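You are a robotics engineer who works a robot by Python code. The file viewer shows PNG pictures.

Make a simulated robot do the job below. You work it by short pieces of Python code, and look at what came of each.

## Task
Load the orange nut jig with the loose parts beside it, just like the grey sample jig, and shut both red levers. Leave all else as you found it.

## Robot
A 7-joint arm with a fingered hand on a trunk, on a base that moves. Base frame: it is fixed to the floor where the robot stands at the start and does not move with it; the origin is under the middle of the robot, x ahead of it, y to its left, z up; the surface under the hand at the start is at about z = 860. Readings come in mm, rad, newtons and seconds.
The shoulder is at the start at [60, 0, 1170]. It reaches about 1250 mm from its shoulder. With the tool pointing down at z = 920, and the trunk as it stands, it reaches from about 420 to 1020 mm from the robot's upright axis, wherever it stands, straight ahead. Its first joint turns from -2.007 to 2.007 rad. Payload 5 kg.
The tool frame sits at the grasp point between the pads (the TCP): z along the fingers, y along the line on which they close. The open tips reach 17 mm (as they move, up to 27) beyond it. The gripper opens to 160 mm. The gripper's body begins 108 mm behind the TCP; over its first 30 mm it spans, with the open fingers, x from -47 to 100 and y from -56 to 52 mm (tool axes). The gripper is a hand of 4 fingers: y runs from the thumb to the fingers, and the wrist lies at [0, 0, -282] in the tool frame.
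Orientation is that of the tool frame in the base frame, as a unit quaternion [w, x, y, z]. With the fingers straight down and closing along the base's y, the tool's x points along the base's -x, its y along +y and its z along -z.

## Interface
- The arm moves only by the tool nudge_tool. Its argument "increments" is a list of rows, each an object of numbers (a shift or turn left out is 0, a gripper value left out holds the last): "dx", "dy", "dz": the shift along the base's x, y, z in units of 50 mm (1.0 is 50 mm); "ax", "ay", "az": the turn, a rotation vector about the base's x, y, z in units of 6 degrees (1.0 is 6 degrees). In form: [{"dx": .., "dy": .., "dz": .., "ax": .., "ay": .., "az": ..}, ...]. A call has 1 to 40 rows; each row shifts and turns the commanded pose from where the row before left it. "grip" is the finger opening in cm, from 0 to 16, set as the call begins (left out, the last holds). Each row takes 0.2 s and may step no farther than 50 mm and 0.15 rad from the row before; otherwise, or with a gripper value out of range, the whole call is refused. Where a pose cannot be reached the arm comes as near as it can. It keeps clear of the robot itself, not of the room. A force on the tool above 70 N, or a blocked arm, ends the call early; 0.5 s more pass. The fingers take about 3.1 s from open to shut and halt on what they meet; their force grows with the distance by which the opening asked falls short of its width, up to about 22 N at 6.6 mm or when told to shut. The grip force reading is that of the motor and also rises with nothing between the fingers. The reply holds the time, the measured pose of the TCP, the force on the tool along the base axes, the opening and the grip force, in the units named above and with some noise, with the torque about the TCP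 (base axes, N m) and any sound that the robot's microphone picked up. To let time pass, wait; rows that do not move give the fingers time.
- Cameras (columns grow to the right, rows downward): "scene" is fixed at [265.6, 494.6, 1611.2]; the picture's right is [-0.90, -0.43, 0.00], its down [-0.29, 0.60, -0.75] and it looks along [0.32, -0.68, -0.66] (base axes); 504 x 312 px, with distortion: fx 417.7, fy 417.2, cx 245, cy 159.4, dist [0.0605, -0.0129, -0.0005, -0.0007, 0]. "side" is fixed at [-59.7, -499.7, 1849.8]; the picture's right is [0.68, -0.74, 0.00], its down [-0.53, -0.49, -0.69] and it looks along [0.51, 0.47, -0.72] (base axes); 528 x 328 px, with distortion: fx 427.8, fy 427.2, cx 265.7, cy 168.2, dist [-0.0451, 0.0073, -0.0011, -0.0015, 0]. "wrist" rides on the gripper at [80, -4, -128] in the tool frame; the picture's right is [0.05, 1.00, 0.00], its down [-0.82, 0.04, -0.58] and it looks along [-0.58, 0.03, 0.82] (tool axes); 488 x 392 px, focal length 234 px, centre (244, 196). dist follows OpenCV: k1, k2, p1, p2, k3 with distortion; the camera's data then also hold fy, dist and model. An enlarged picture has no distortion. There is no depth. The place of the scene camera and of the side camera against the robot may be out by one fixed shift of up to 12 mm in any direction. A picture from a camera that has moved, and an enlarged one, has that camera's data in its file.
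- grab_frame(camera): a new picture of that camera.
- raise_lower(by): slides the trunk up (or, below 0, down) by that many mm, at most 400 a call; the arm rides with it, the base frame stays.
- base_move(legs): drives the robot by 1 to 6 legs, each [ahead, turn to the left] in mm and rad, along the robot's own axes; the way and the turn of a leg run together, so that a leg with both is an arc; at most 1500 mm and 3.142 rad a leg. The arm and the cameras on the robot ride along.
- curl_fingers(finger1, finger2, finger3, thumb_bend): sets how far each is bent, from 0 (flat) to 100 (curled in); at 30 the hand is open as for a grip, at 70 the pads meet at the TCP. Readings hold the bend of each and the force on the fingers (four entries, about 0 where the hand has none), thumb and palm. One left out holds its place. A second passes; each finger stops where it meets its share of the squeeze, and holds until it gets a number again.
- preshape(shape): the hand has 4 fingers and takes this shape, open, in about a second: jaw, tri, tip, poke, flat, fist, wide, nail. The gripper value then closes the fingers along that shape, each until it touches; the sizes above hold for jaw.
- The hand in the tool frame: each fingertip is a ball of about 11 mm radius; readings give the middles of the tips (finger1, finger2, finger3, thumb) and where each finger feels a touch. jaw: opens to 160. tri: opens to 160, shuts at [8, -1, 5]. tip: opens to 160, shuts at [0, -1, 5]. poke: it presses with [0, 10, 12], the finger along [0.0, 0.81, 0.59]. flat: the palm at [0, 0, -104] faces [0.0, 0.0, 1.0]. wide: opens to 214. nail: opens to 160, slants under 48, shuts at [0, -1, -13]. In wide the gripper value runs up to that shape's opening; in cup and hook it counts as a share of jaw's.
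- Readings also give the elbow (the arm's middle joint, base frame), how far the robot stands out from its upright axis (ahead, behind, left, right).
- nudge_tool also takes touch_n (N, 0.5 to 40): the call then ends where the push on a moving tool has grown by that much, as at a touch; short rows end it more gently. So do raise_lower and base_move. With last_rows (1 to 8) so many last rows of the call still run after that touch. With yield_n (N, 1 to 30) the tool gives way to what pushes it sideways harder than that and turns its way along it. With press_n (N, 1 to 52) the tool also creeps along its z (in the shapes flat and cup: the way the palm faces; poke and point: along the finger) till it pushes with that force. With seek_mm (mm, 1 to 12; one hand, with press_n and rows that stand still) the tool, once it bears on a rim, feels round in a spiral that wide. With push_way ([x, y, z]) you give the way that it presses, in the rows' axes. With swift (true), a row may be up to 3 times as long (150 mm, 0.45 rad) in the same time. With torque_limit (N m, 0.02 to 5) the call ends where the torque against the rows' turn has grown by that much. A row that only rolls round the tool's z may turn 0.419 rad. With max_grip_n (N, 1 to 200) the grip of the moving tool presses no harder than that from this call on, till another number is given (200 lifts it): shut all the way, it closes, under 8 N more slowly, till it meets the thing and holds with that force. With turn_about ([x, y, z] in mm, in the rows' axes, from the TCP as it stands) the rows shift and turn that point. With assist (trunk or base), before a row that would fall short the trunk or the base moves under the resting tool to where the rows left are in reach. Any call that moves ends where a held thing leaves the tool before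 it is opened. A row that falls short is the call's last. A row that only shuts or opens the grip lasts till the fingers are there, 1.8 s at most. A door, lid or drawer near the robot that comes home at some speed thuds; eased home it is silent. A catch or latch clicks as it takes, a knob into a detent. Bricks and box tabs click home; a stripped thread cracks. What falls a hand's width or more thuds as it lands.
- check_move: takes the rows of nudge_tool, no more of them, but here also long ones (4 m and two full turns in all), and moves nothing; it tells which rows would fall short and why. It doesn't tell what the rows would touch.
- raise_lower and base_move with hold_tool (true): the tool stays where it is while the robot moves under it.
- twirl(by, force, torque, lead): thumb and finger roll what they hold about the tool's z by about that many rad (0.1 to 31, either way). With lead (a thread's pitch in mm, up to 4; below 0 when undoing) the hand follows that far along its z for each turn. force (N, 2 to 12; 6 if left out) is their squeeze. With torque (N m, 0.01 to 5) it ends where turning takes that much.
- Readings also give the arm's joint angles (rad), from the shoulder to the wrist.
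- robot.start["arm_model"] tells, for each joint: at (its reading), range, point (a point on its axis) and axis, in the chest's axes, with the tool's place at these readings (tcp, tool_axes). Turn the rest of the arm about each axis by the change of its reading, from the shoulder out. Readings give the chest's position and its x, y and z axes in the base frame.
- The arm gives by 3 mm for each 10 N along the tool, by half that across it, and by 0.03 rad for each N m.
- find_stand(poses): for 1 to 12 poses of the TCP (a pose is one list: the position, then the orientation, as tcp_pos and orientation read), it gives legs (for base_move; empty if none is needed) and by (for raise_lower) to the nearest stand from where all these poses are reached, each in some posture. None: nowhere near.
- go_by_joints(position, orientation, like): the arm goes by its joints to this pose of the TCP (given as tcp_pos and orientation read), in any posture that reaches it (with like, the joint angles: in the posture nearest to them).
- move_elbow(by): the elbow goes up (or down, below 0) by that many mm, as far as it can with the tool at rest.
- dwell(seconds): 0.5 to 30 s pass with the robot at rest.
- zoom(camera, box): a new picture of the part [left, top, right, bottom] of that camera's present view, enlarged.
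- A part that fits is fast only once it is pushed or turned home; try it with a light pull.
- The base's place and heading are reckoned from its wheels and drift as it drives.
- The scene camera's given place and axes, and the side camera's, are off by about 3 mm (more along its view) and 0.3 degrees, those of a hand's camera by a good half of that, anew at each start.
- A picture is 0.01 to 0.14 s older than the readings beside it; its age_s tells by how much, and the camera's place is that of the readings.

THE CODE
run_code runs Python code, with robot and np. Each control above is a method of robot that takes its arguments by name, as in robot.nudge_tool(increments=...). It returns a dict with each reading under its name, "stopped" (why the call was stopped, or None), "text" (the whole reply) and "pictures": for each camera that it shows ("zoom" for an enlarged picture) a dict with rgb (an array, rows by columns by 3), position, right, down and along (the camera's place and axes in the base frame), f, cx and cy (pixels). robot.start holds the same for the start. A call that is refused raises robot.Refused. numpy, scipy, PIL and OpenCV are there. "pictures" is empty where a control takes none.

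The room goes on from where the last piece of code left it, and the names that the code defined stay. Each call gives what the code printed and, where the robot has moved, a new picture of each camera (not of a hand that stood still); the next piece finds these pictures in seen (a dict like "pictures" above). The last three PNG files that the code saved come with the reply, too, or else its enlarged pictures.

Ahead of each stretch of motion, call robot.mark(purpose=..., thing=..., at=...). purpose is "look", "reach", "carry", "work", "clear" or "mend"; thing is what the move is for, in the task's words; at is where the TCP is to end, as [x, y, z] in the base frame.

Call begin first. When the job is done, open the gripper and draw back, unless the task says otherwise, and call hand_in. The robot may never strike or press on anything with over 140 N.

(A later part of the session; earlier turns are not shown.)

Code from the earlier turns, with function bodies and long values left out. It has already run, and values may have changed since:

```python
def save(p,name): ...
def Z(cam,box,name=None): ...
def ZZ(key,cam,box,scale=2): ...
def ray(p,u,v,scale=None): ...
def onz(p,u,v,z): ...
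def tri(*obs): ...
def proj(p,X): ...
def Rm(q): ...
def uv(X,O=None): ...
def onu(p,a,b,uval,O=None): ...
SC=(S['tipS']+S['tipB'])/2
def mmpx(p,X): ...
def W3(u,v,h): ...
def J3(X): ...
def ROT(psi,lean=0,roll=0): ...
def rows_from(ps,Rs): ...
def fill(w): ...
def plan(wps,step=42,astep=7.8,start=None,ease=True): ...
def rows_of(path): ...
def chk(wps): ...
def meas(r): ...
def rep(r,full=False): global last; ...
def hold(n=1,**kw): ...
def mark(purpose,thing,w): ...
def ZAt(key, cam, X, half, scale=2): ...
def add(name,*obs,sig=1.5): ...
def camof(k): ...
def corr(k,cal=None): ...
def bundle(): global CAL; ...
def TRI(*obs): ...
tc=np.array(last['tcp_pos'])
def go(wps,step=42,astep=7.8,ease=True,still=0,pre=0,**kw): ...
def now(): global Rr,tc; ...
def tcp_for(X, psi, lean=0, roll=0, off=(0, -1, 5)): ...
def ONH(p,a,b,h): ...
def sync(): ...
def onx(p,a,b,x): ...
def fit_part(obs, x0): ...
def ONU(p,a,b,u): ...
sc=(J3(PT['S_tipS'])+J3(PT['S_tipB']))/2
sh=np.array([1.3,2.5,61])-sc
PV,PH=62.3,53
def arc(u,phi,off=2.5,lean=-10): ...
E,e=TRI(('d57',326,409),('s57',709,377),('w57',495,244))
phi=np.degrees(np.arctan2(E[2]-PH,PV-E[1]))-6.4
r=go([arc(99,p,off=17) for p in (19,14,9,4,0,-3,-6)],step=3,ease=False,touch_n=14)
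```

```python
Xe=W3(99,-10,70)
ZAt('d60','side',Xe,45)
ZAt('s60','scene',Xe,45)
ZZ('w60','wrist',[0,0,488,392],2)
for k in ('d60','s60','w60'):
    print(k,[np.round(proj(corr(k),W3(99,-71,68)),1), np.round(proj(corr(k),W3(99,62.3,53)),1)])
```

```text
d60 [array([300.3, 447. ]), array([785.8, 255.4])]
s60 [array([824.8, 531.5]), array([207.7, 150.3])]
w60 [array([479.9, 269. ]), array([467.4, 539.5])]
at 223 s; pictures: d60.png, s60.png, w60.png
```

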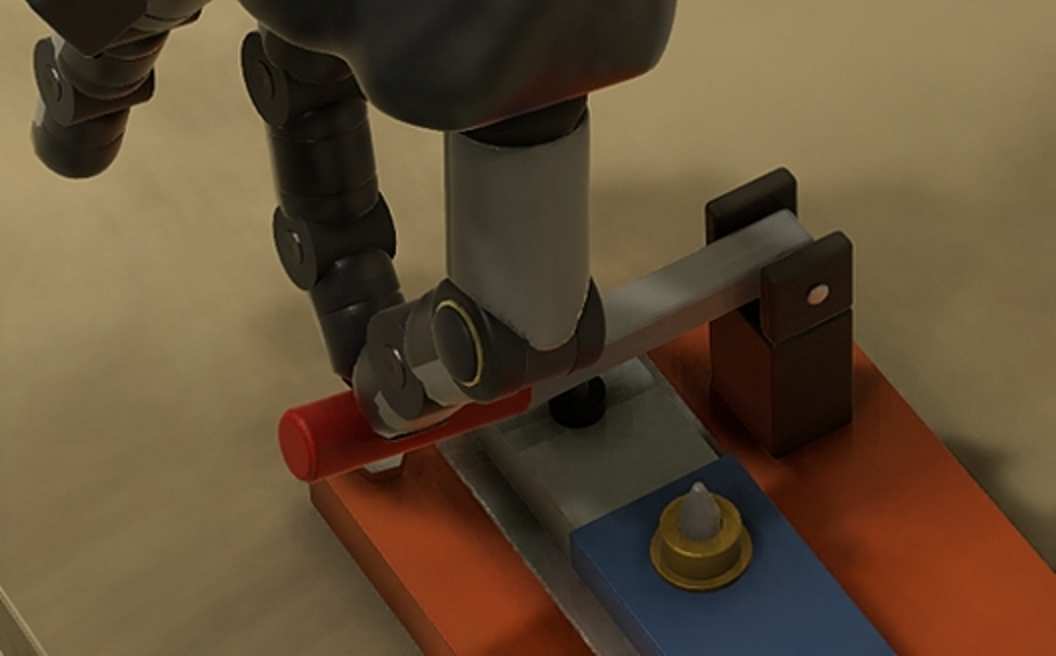

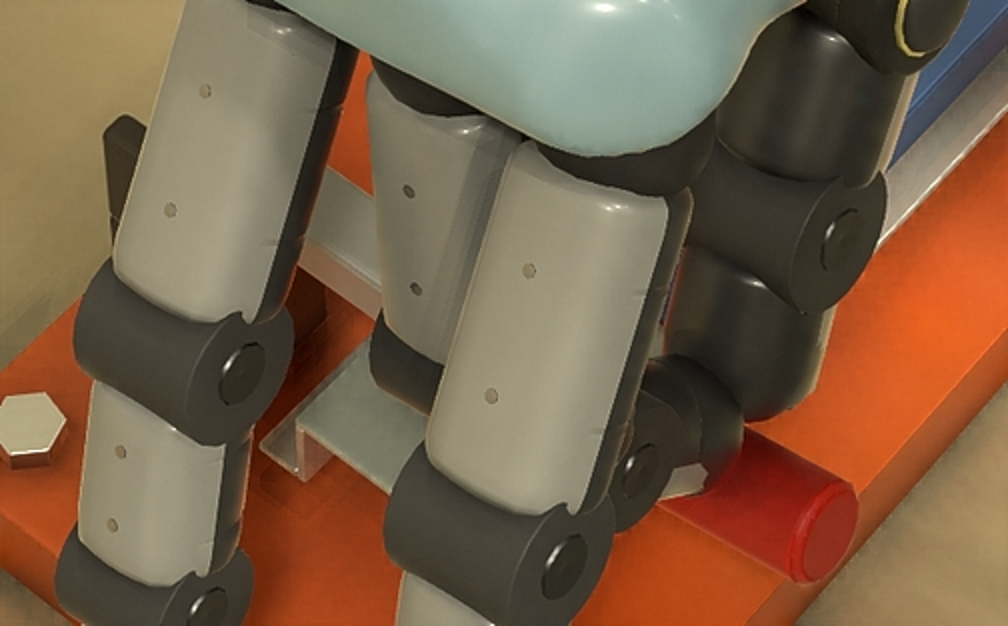

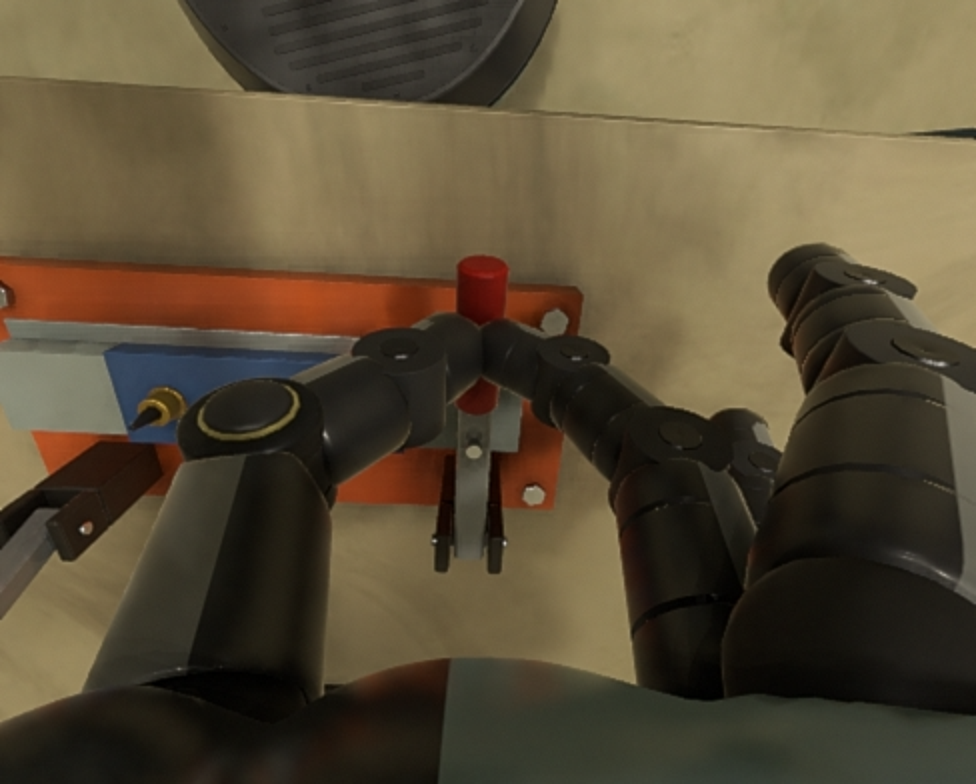

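```python
E,e=TRI(('d60',297,446),('s60',828,532),('w60',483,268));print(E,e,np.degrees(np.arctan2(E[2]-PH,PV-E[1]))-6.4)
print(last['text'])
print(SC, sc, sh)
ZZ('d61','side',[0,0,528,328],2)
ZZ('s61','scene',[0,0,504,312],2)
```

```text
[ 99.48 -71.62  68.69] [0.27, 0.37, 0.55] 0.28132110320125303
t: 223.5
tcp_pos: [422.9, 91.5, 971.1]
orientation: [-0.086, 0.122, 0.989, 0.012]
ft_force: [1.7, -0.5, 2.7]
wrist_torque: [0.07, 0.0, 0.02]
width: 0.3
grasp_force: 20.3
shape: tip
bend: [27.0, 71.0, 27.0, 70.0]
finger forces: [0.1, 0.1, 0.1, 0.1, 0.1, 0.1]
fingertips: [[30.0, 95.1, 4.6], [-0.5, 6.1, 6.3], [-29.7, 95.2, 3.8], [-0.1, -10.7, 2.7]]
joint angles: [0.405, 0.326, 0.658, 2.41, -0.194, 0.635, -0.916]
elbow: [247.3, -49.6, 1629.9]
joints allow a turn about the tool's z of: [5.236, -3.142]
trunk travel left (down, up): [-526.0, 464.0]
robot x, y, heading: [-2.4, -0.2, -0.006]
stands out: [537.0, 310.0, 350.0, 350.0]
chest position: [-0.2, 0.4, 1169.5]
chest axes: [[1.0, 0.0, 0.0], [0.0, 1.0, -0.0001], [0.0, 0.0001, 1.0]]
stopped in row 18: the force on the tool changed by as much as was asked; the commanded pose now lies on the row's line, as far along as the tool got
[ 763.04  -97.96 1039.5 ] [  0.57 332.72 210.95] [   0.73 -330.22 -149.95]
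at 223 s; pictures: d61.png, s61.png
```

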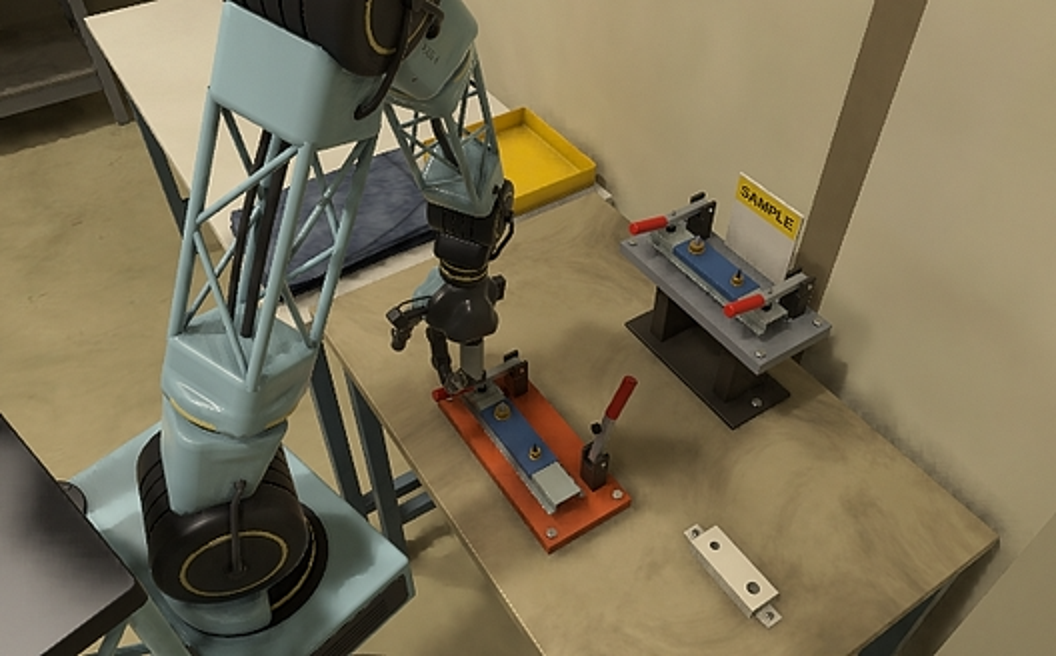

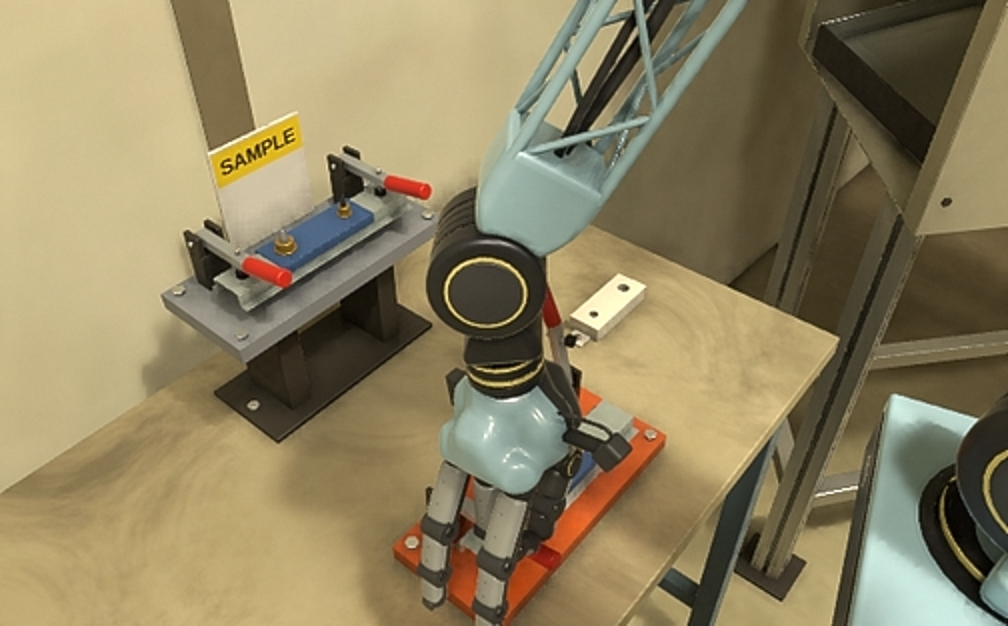

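```python
ZZ('d62','side',[305,85,425,195],2)
ZZ('s62','scene',[75,65,225,185],2)
ZZ('d63','side',[210,170,400,320],2)
```

```text
at 223 s; pictures: d62.png, s62.png, d63.png
```

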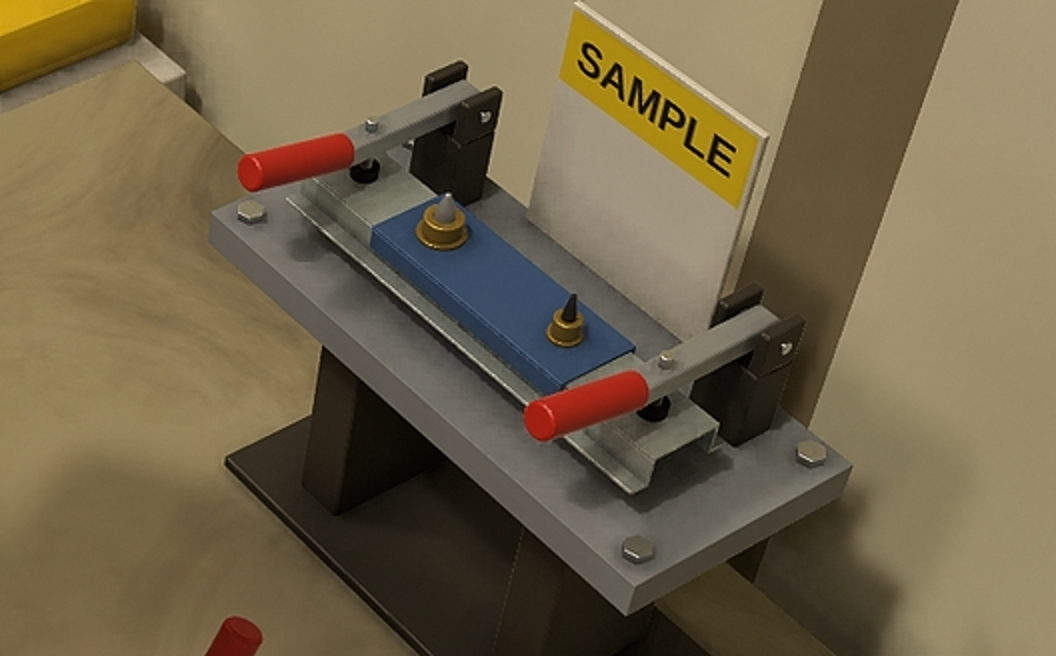

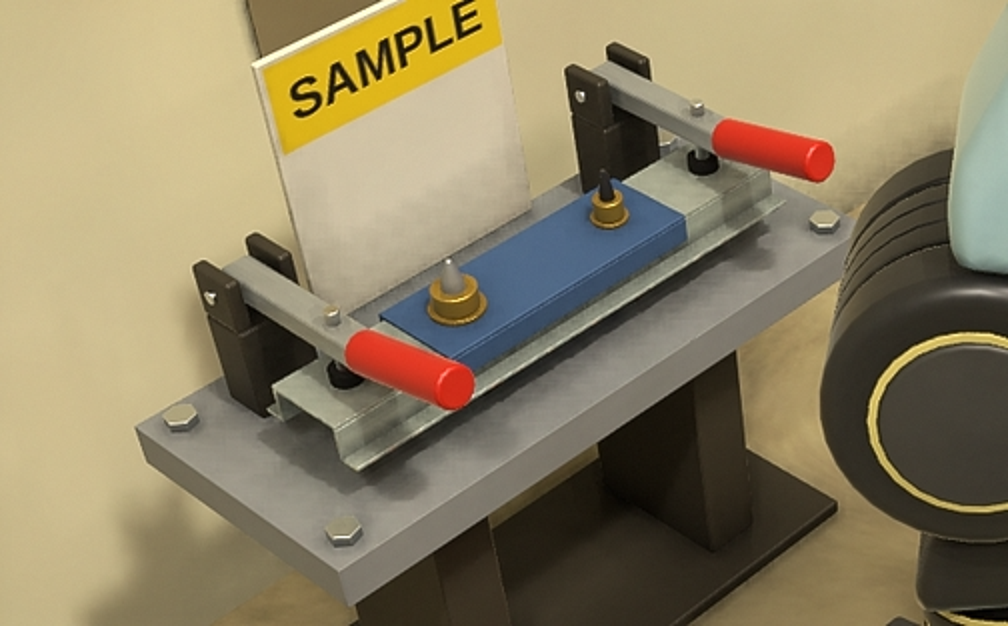

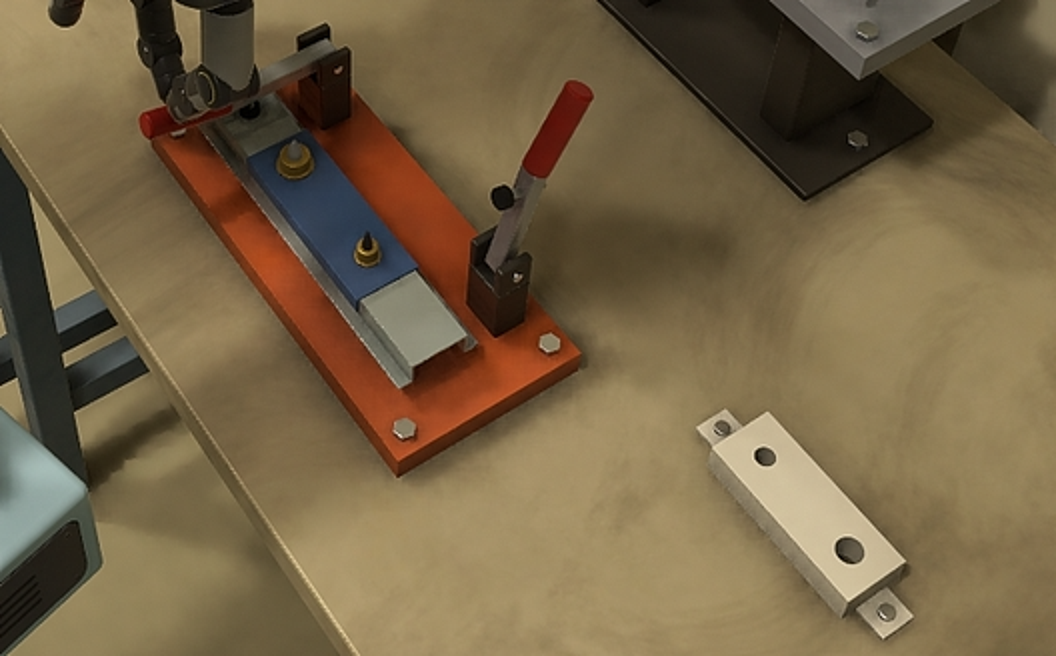

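```python
EL,e=TRI(('d62',250,172),('s62',455,386));print('sample L end',EL,e)
ER,e=TRI(('d62',540,419),('s62',820,161));print('sample R end',ER,e)
bl,e=TRI(('d62',371,124),('s62',333,312));print('bolt L',bl,e)
br,e=TRI(('d62',666,357),('s62',698,104));print('bolt R',br,e)
for nm,pic,px,py,u in (('L d','d62',485,117,EL[0]-13.5),('L s','s62',211,298,EL[0]+13.5),('R d','d62',786,348,ER[0]-13.5),('R s','s62',581,97,ER[0]+13.5),('orange L','d60',818,293,99.48-13.5)):
    print(nm,ONU(pic,px,py,u))
print('orange L end',ONU('d60',297,446,99.3), 'sample', ONU('d62',250,172,EL[0]),ONU('d62',540,419,ER[0]))
for p in (115,110,105,100,90,70,50,30,15,5,0,-4): print(p,np.round(arc(-96.8,p,off=17),1))
```

```text
sample L end [ 98.86 258.83 218.83] [0.11, 0.11]
sample R end [-97.09 259.01 218.62] [0.38, 0.38]
bolt L [ 98.2  331.85 216.77] [0.47, 0.47]
bolt R [-97.34 332.07 217.26] [0.14, 0.14]
L d [ 85.36 395.03 202.02]
L s [112.36 397.47 200.87]
R d [-110.59  397.15  199.96]
R s [-83.59 394.87 202.62]
orange L [85.98 63.25 50.89]
orange L end [ 99.3  -71.61  68.47] sample [ 98.86 258.89 218.92] [-97.09 259.23 218.94]
115 [-95.3 133.9 146.1   0.  -10.    0. ]
110 [-95.3 126.  151.9   0.  -10.    0. ]
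105 [-95.3 117.6 157.    0.  -10.    0. ]
100 [-95.3 108.7 161.4   0.  -10.    0. ]
90 [-95.3  90.1 167.7   0.  -10.    0. ]
70 [-95.3  50.9 170.3   0.  -10.    0. ]
50 [-95.3  13.2 159.3   0.  -10.    0. ]
30 [-95.3 -18.5 136.1   0.  -10.    0. ]
15 [-95.3 -35.9 112.3   0.  -10.    0. ]
5 [-95.3 -43.8  94.3   0.  -10.    0. ]
0 [-95.3 -46.6  84.8   0.  -10.    0. ]
-4 [-95.3 -48.2  77.1   0.  -10.    0. ]
at 223 s; pictures: none, as the robot has not moved
```

```python
w1=arc(-96.8,113,off=17)
wps=[(100,-42,120,0,-10,0),(62,40,175,0,-10,0),(-20,122,200,0,-10,0),(-82,138,185,0,-10,0),w1]
print(chk(wps+[arc(-96.8,p,off=17) for p in (100,80,60,40,20,0,-4)]))
mark('reach','right red lever',w1)
r=go(wps,step=34)
now()
Xe=W3(-96.8,100,150)
ZAt('d64','side',Xe,50)
ZAt('s64','scene',Xe,50)
ZZ('w64','wrist',[0,0,488,392],2)
```

```text
every row is in reach
fingertips at the last pose, as now bent (base frame): [[366.0, 2.0, 960.0], [373.0, -92.0, 953.0], [423.0, -13.0, 950.0], [369.0, -108.0, 956.0]]
t 226.6 stop None | cmd [-95.3  130.82 148.47   0.   -10.     0.  ] | meas [-95.96 128.98 148.55] rot err [0.07 0.14 0.13] | F(uvz) [ 0.41 -0.    0.2 ] tq [0.02, 0.0, -0.03] | w 0.3 g 20.2
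   tips [[30.0, 95.1, 4.6], [-0.5, 6.1, 6.3], [-30.6, 93.9, 5.3], [-0.1, -10.7, 2.7]] ff [0.1, 0.0, 0.0, 0.0, 0.0, 0.0] q [0.735, 0.407, 0.541, 2.054, -0.248, 0.927, -1.368] elbow [250.4, -137.1, 1616.5] chest [-0.1, -0.0, 1169.9]
   > joints allow a turn about the tool's z of: [5.76, -2.443]
at 227 s; pictures: scene, wrist, side, d64.png, s64.png, w64.png
```

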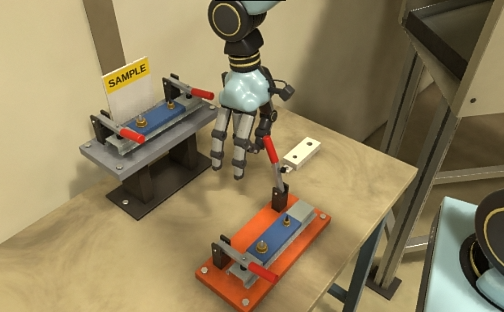

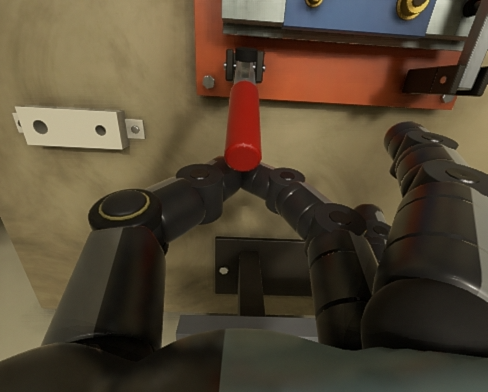

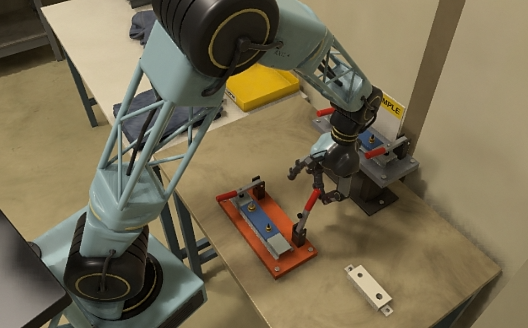

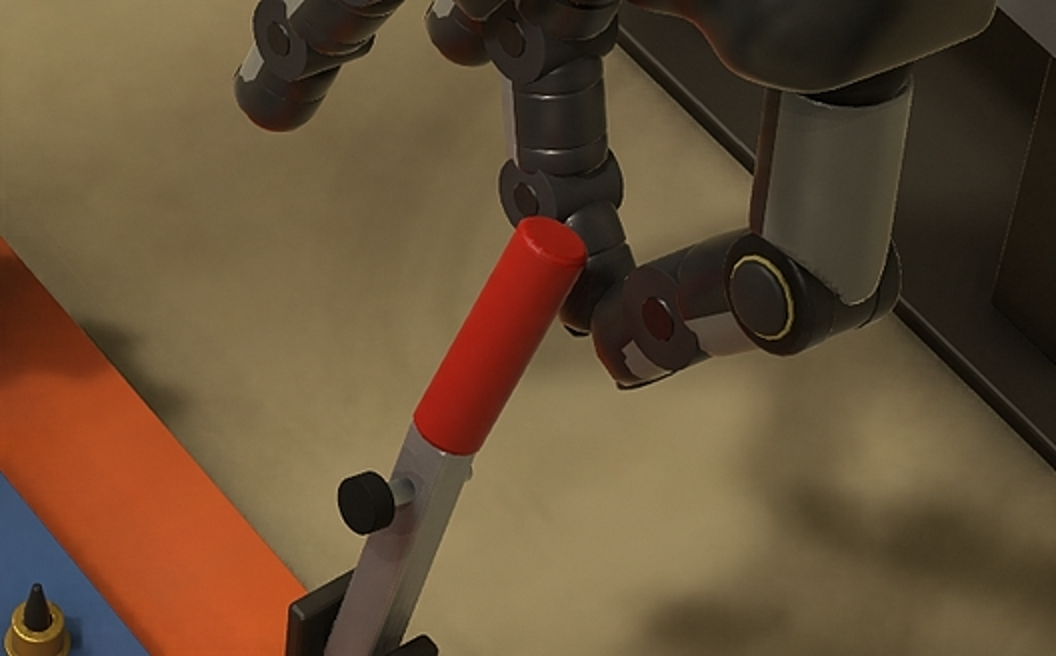

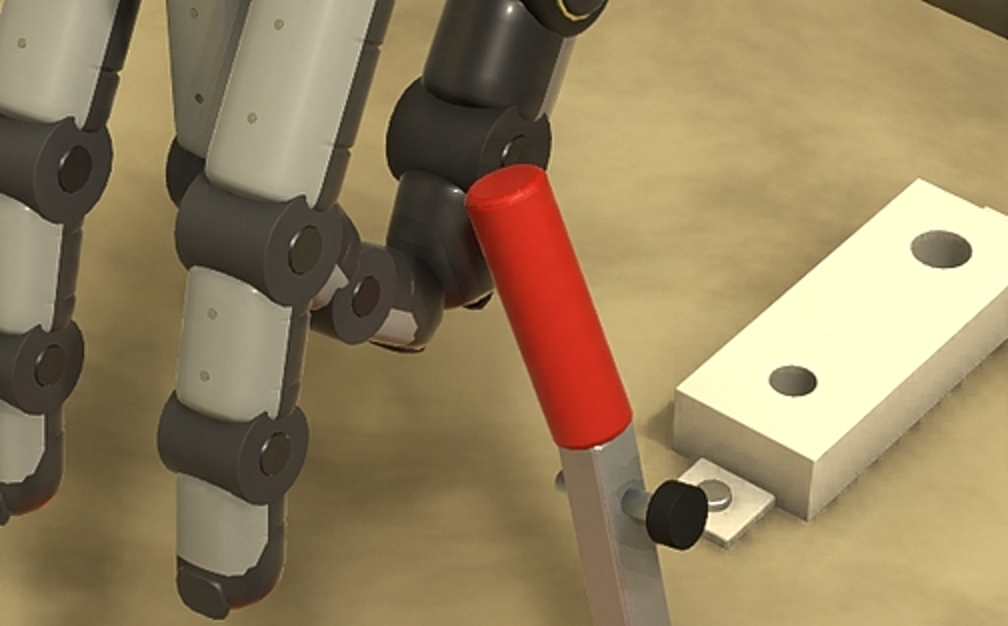

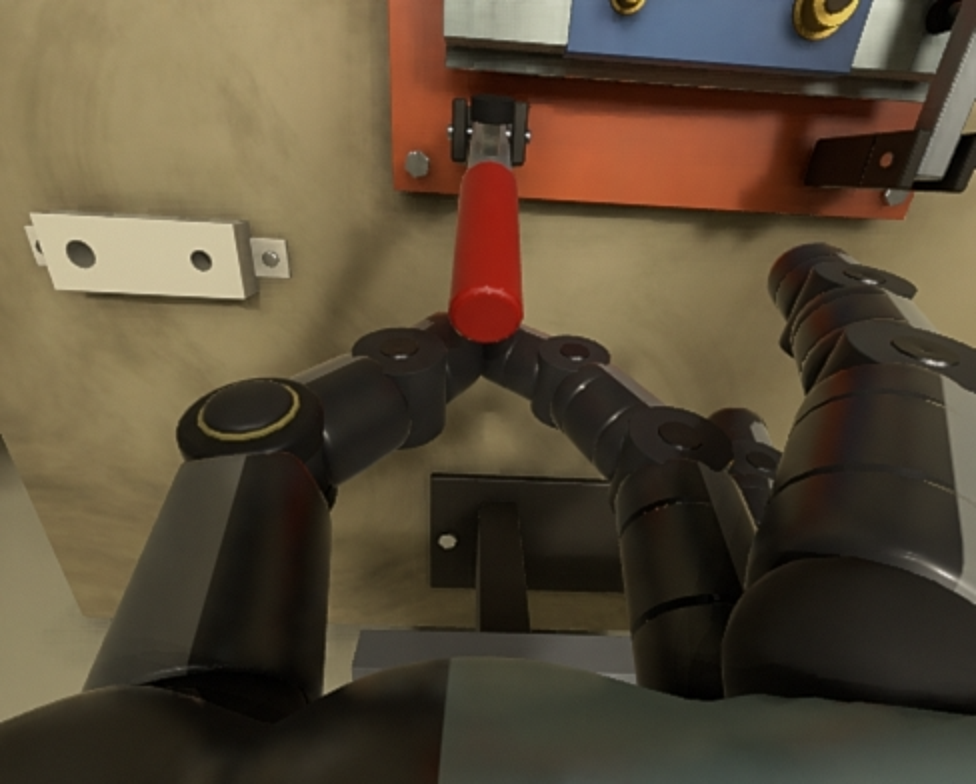

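```python
wps=[arc(-96.8,p,off=17) for p in (105,95,85,75,65,55,45,35,25,16)]
mark('work','right red lever',arc(-96.8,0,off=17))
r=go(wps,step=11)
print(r['text'][-400:])
now()
Xe=W3(-96.8,-10,80)
ZAt('d65','side',Xe,45)
ZAt('s65','scene',Xe,45)
ZZ('w65','wrist',[0,0,488,392],2)
```

```text
t 230.9 stop None | cmd [-95.3  -34.94 114.04   0.   -10.     0.  ] | meas [-95.28 -35.41 114.15] rot err [-0.05  0.04  0.14] | F(uvz) [ 0.51 -0.03 -0.7 ] tq [0.03, 0.0, -0.03] | w 0.3 g 4.6
   tips [[29.5, 116.9, -7.8], [0.0, 7.0, 6.8], [-30.5, 114.2, -7.3], [-1.0, -10.4, 4.1]] ff [0.0, 0.0, 0.1, 0.0, 0.0, 0.1] q [0.808, 0.195, 0.55, 2.463, -0.162, 0.693, -1.449] elbow [166.8, -80.9, 1654.3] chest [-0.0, -0.0, 1169.9]
   > joints allow a turn about the tool's z of: [4.712, -2.793]
.4, 4.1]]
joint angles: [0.808, 0.195, 0.55, 2.463, -0.162, 0.693, -1.449]
elbow: [166.8, -80.9, 1654.3]
joints allow a turn about the tool's z of: [4.712, -2.793]
trunk travel left (down, up): [-526.0, 464.0]
robot x, y, heading: [-2.4, -0.2, -0.006]
stands out: [491.0, 310.0, 350.0, 350.0]
chest position: [-0.0, -0.0, 1169.9]
chest axes: [[1.0, 0.0, -0.0001], [0.0, 1.0, 0.0], [0.0001, 0.0, 1.0]]
at 231 s; pictures: scene, wrist, side, d65.png, s65.png, w65.png
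```

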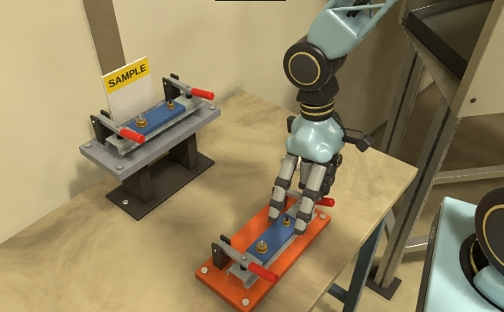

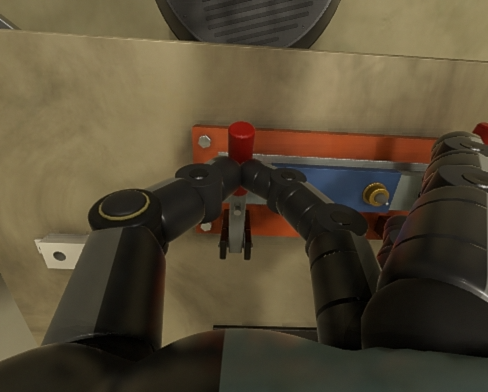

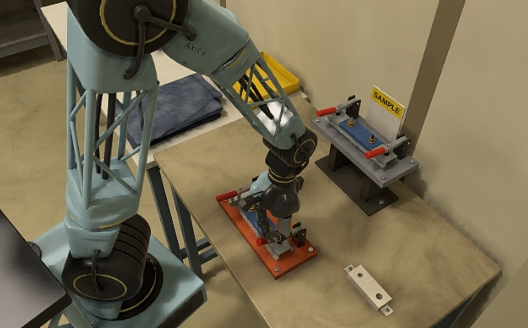

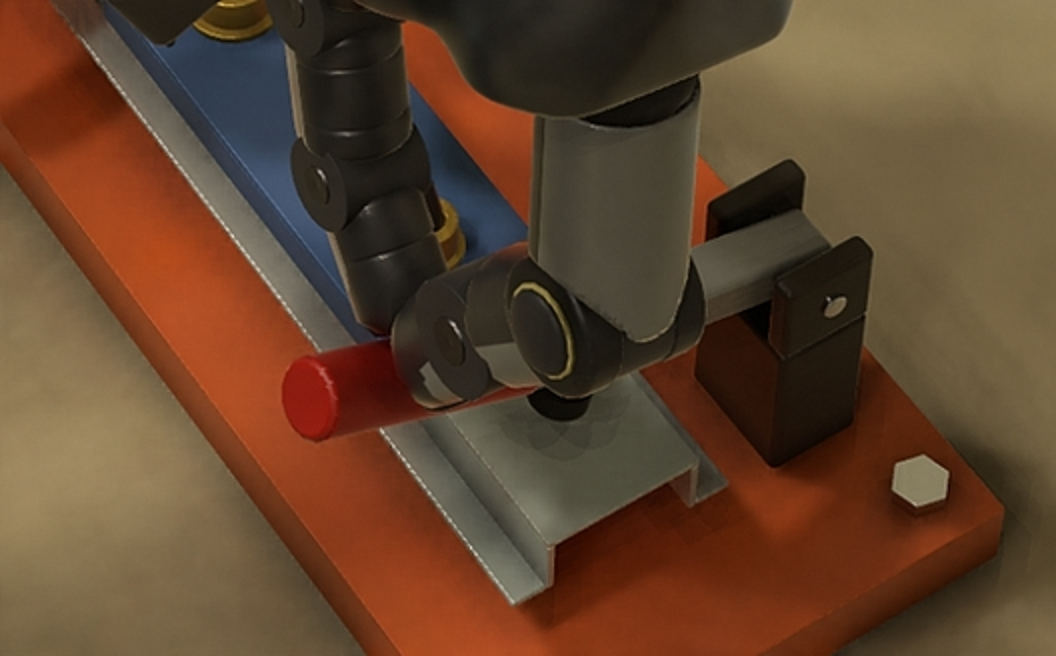

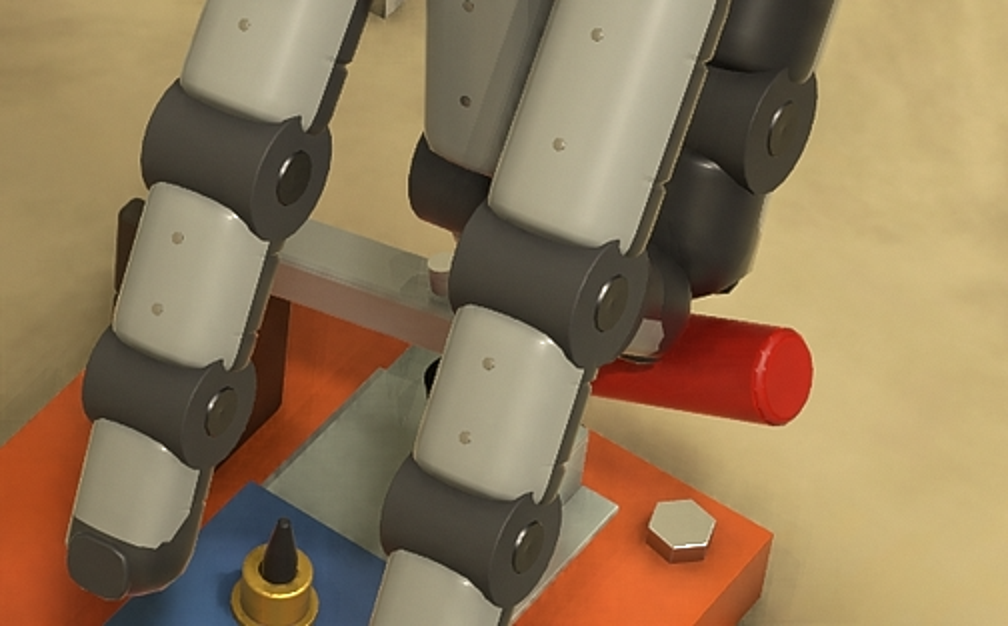

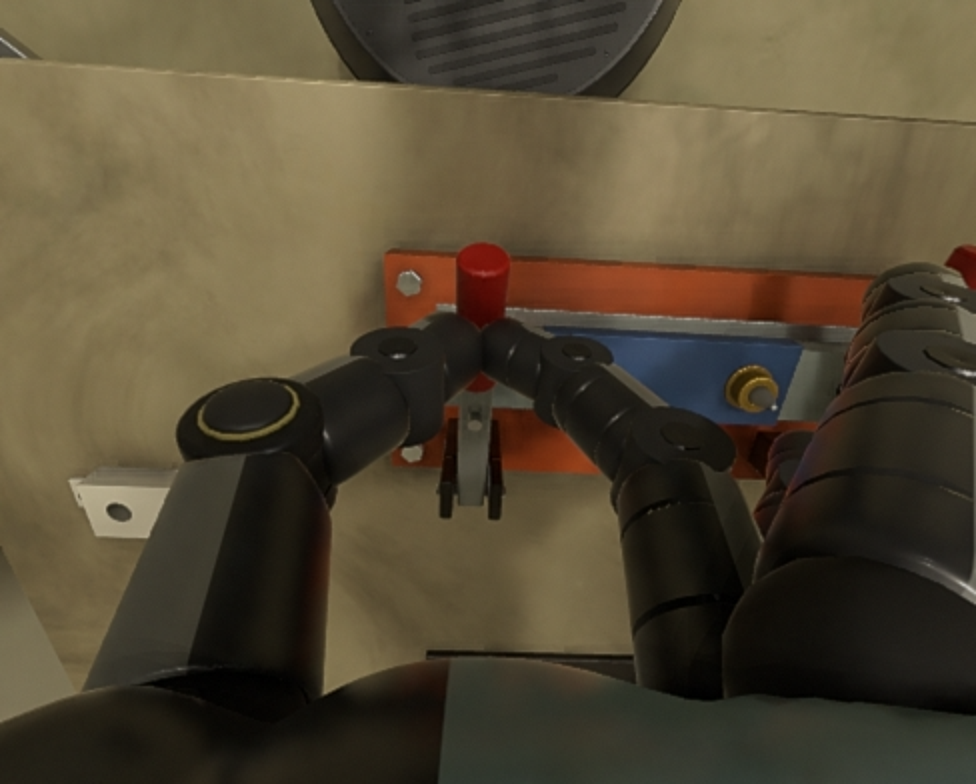

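```python
E,e=TRI(('d65',307,398),('s65',785,376),('w65',483,260));print(E,e,np.degrees(np.arctan2(E[2]-PH,PV-E[1]))-6.4)
wps=[arc(-96.8,p,off=17) for p in (10,5,0,-4)]
mark('work','right red lever',arc(-96.8,0,off=17))
r=go(wps,step=3,ease=False,touch_n=14)
print(r['text'][-400:])
now()
Xe=W3(-96.8,-10,70)
ZAt('d66','side',Xe,45)
ZAt('s66','scene',Xe,45)
ZZ('w66','wrist',[0,0,488,392],2)
for k in ('d66','s66','w66'):
    print(k,np.round(proj(corr(k),W3(-96.8,-71.3,68.3)),1))
```

```text
[-96.62 -64.97 100.33] [0.26, 0.29, 0.52] 14.001600491834855
t 234.2 stop stopped in row 14: the force on the tool changed by as much as was asked; the commanded pose now lies on the row's line, as far along as the tool got | cmd [-95.3  -46.35  85.84   0.   -10.     0.  ] | meas [-93.63 -46.04  85.75] rot err [-0.04  0.16  0.13] | F(uvz) [2.92 1.74 4.6 ] tq [0.07, -0.04, 0.02] | w 0.3 g 5.2
   tips [[29.8, 113.4, -5.9], [0.0, 8.3, 7.0], [-30.5, 114.2, -7.3], [-0.4, -10.2, 4.3]] ff [0.0, 0.0, 0.0, 0.1, 0.0, 0.0] q [0.777, 0.251, 0.522, 2.501, -0.218, 0.609, -1.393] elbow [189.0, -99.1, 1644.2] chest [-0.2, 0.2, 1169.8]
   > joints allow a turn about the tool's z of: [5.934, -2.618]
   > stopped in row 14: the force on the tool changed by as much as was asked; the commanded pose now lies on the row's line, as far along as the tool got
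5.934, -2.618]
trunk travel left (down, up): [-526.0, 464.0]
robot x, y, heading: [-2.4, -0.2, -0.006]
stands out: [478.0, 310.0, 350.0, 350.0]
chest position: [-0.2, 0.2, 1169.8]
chest axes: [[1.0, 0.0, 0.0], [0.0, 1.0, -0.0003], [0.0, 0.0003, 1.0]]
stopped in row 14: the force on the tool changed by as much as was asked; the commanded pose now lies on the row's line, as far along as the tool got
d66 [281.7 470.7]
s66 [804.3 477.2]
w66 [480.1 272.6]
at 234 s; pictures: scene, wrist, side, d66.png, s66.png, w66.png
```

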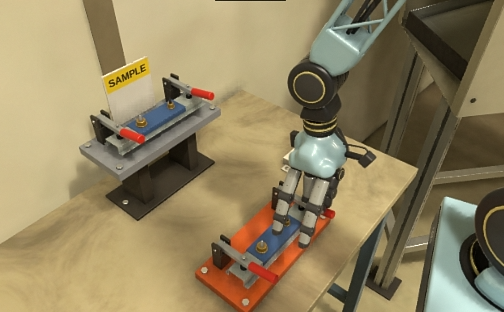

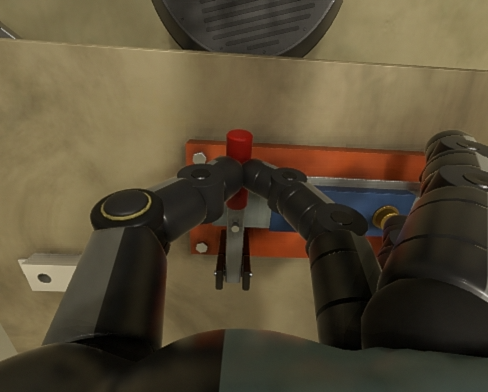

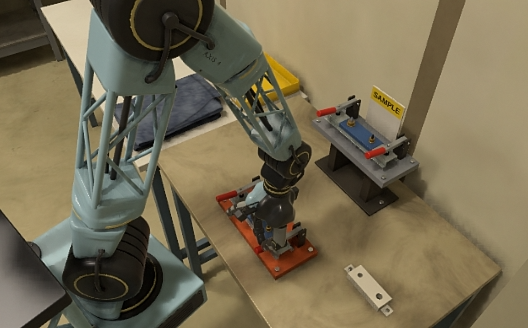

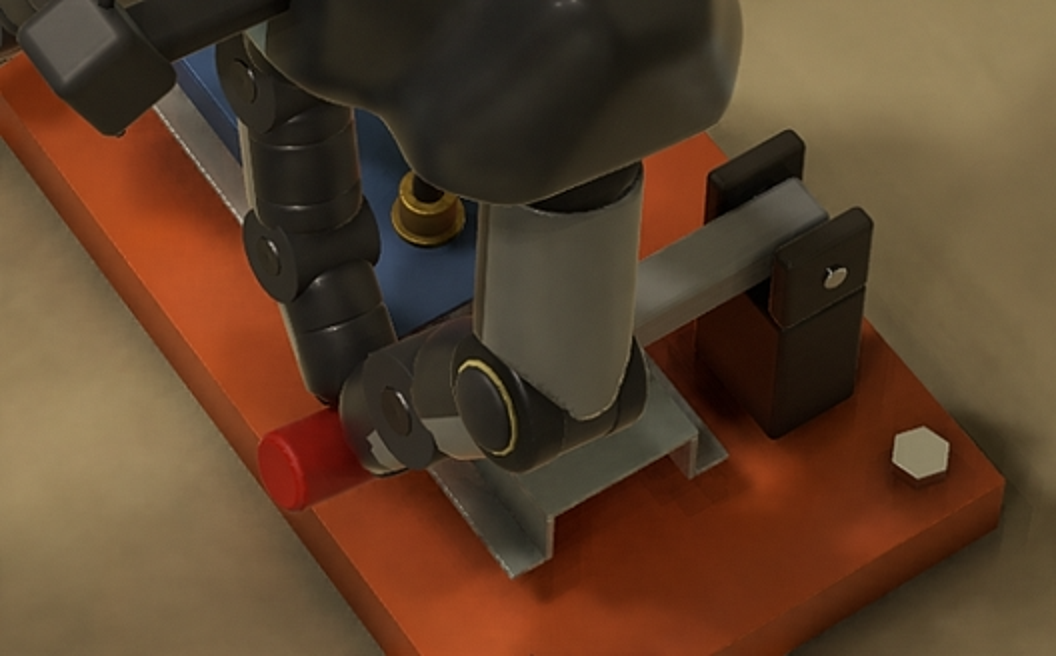

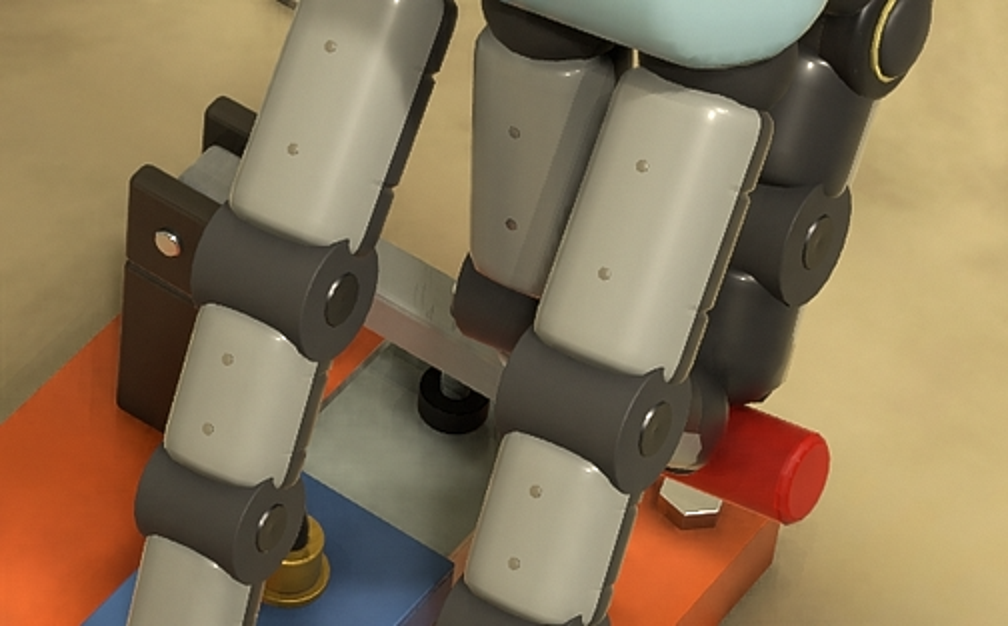

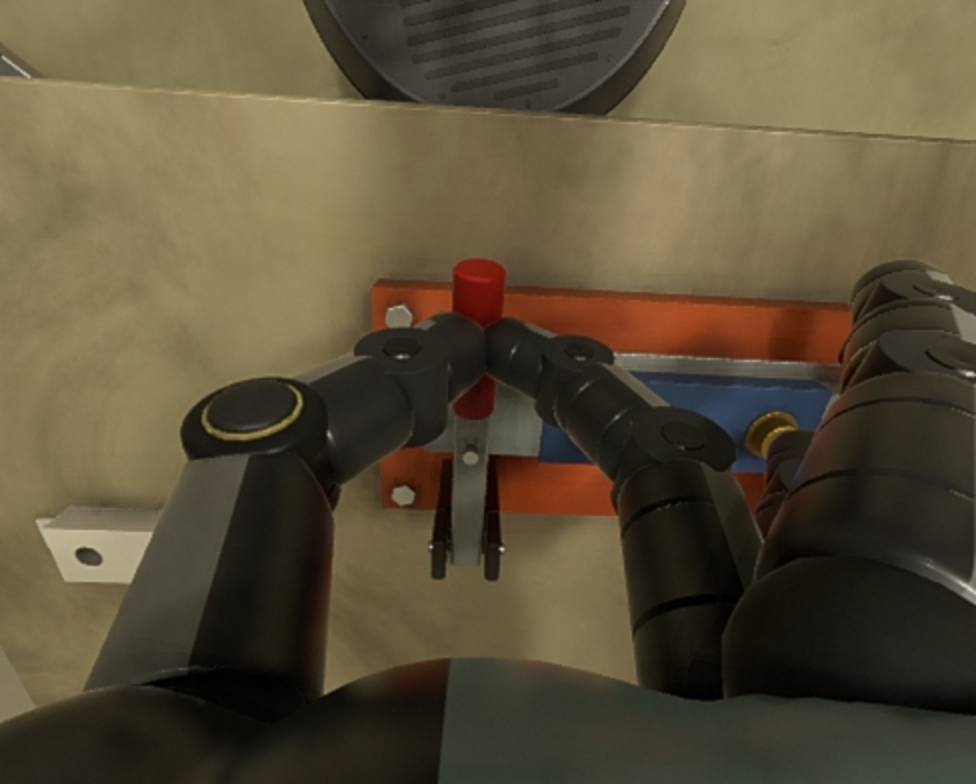

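```python
E,e=TRI(('d66',281,473),('s66',805,478),('w66',479,271));print(E,e,np.degrees(np.arctan2(E[2]-PH,PV-E[1]))-6.4)
wE=(-30,-20,290,0,-10,0)
wps=[(-95,-44,140,0,-10,0),wE]
print(chk(wps))
mark('clear','right red lever',wE)
r=go(wps,step=26,grip=12)
print(r['text'])
now()
Xe=W3(0,0,35)
ZAt('d67','side',Xe,65)
ZAt('s67','scene',Xe,80)
ZZ('w67','wrist',[0,0,488,392],2)
```

```text
[-97.09 -71.57  67.99] [0.05, 0.2, 0.19] -0.009862749499670365
every row is in reach
fingertips at the last pose, as now bent (base frame): [[416.0, 76.0, 1183.0], [416.0, -33.0, 1165.0], [473.0, 63.0, 1173.0], [412.0, -51.0, 1168.0]]
t 236.9 stop None | cmd [-30. -20. 290.   0. -10.   0.] | meas [-29.39 -21.24 289.75] rot err [-0.05  0.04  0.14] | F(uvz) [-0.66 -0.14 -0.1 ] tq [-0.01, -0.01, 0.01] | w 120.3 g 0.0
   tips [[30.4, 119.2, -10.5], [0.3, 70.8, 6.6], [-30.2, 124.5, -15.1], [-0.4, -72.7, 4.1]] ff [0.0, 0.0, 0.0, 0.0, 0.0, 0.0] q [0.757, -0.106, 0.59, 2.253, 0.077, 1.152, -1.538] elbow [65.2, 29.2, 1668.3] chest [-0.3, 0.1, 1169.8]
   > joints allow a turn about the tool's z of: [4.712, -1.396]
t: 236.9
tcp_pos: [415.4, -40.3, 1172.1]
orientation: [-0.086, 0.122, 0.989, 0.011]
ft_force: [-0.3, -0.6, -0.1]
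wrist_torque: [-0.01, -0.01, 0.01]
width: 120.3
grasp_force: 0.0
shape: tip
bend: [5.0, 40.0, 1.0, 40.0]
finger forces: [0.0, 0.0, 0.0, 0.0, 0.0, 0.0]
fingertips: [[30.4, 119.2, -10.5], [0.3, 70.8, 6.6], [-30.2, 124.5, -15.1], [-0.4, -72.7, 4.1]]
joint angles: [0.757, -0.106, 0.59, 2.253, 0.077, 1.152, -1.538]
elbow: [65.2, 29.2, 1668.3]
joints allow a turn about the tool's z of: [4.712, -1.396]
trunk travel left (down, up): [-526.0, 464.0]
robot x, y, heading: [-2.4, -0.2, -0.006]
stands out: [522.0, 310.0, 350.0, 350.0]
chest position: [-0.3, 0.1, 1169.8]
chest axes: [[1.0, 0.0, 0.0001], [0.0, 1.0, -0.0002], [-0.0001, 0.0002, 1.0]]
at 237 s; pictures: scene, wrist, side, d67.png, s67.png, w67.png
```

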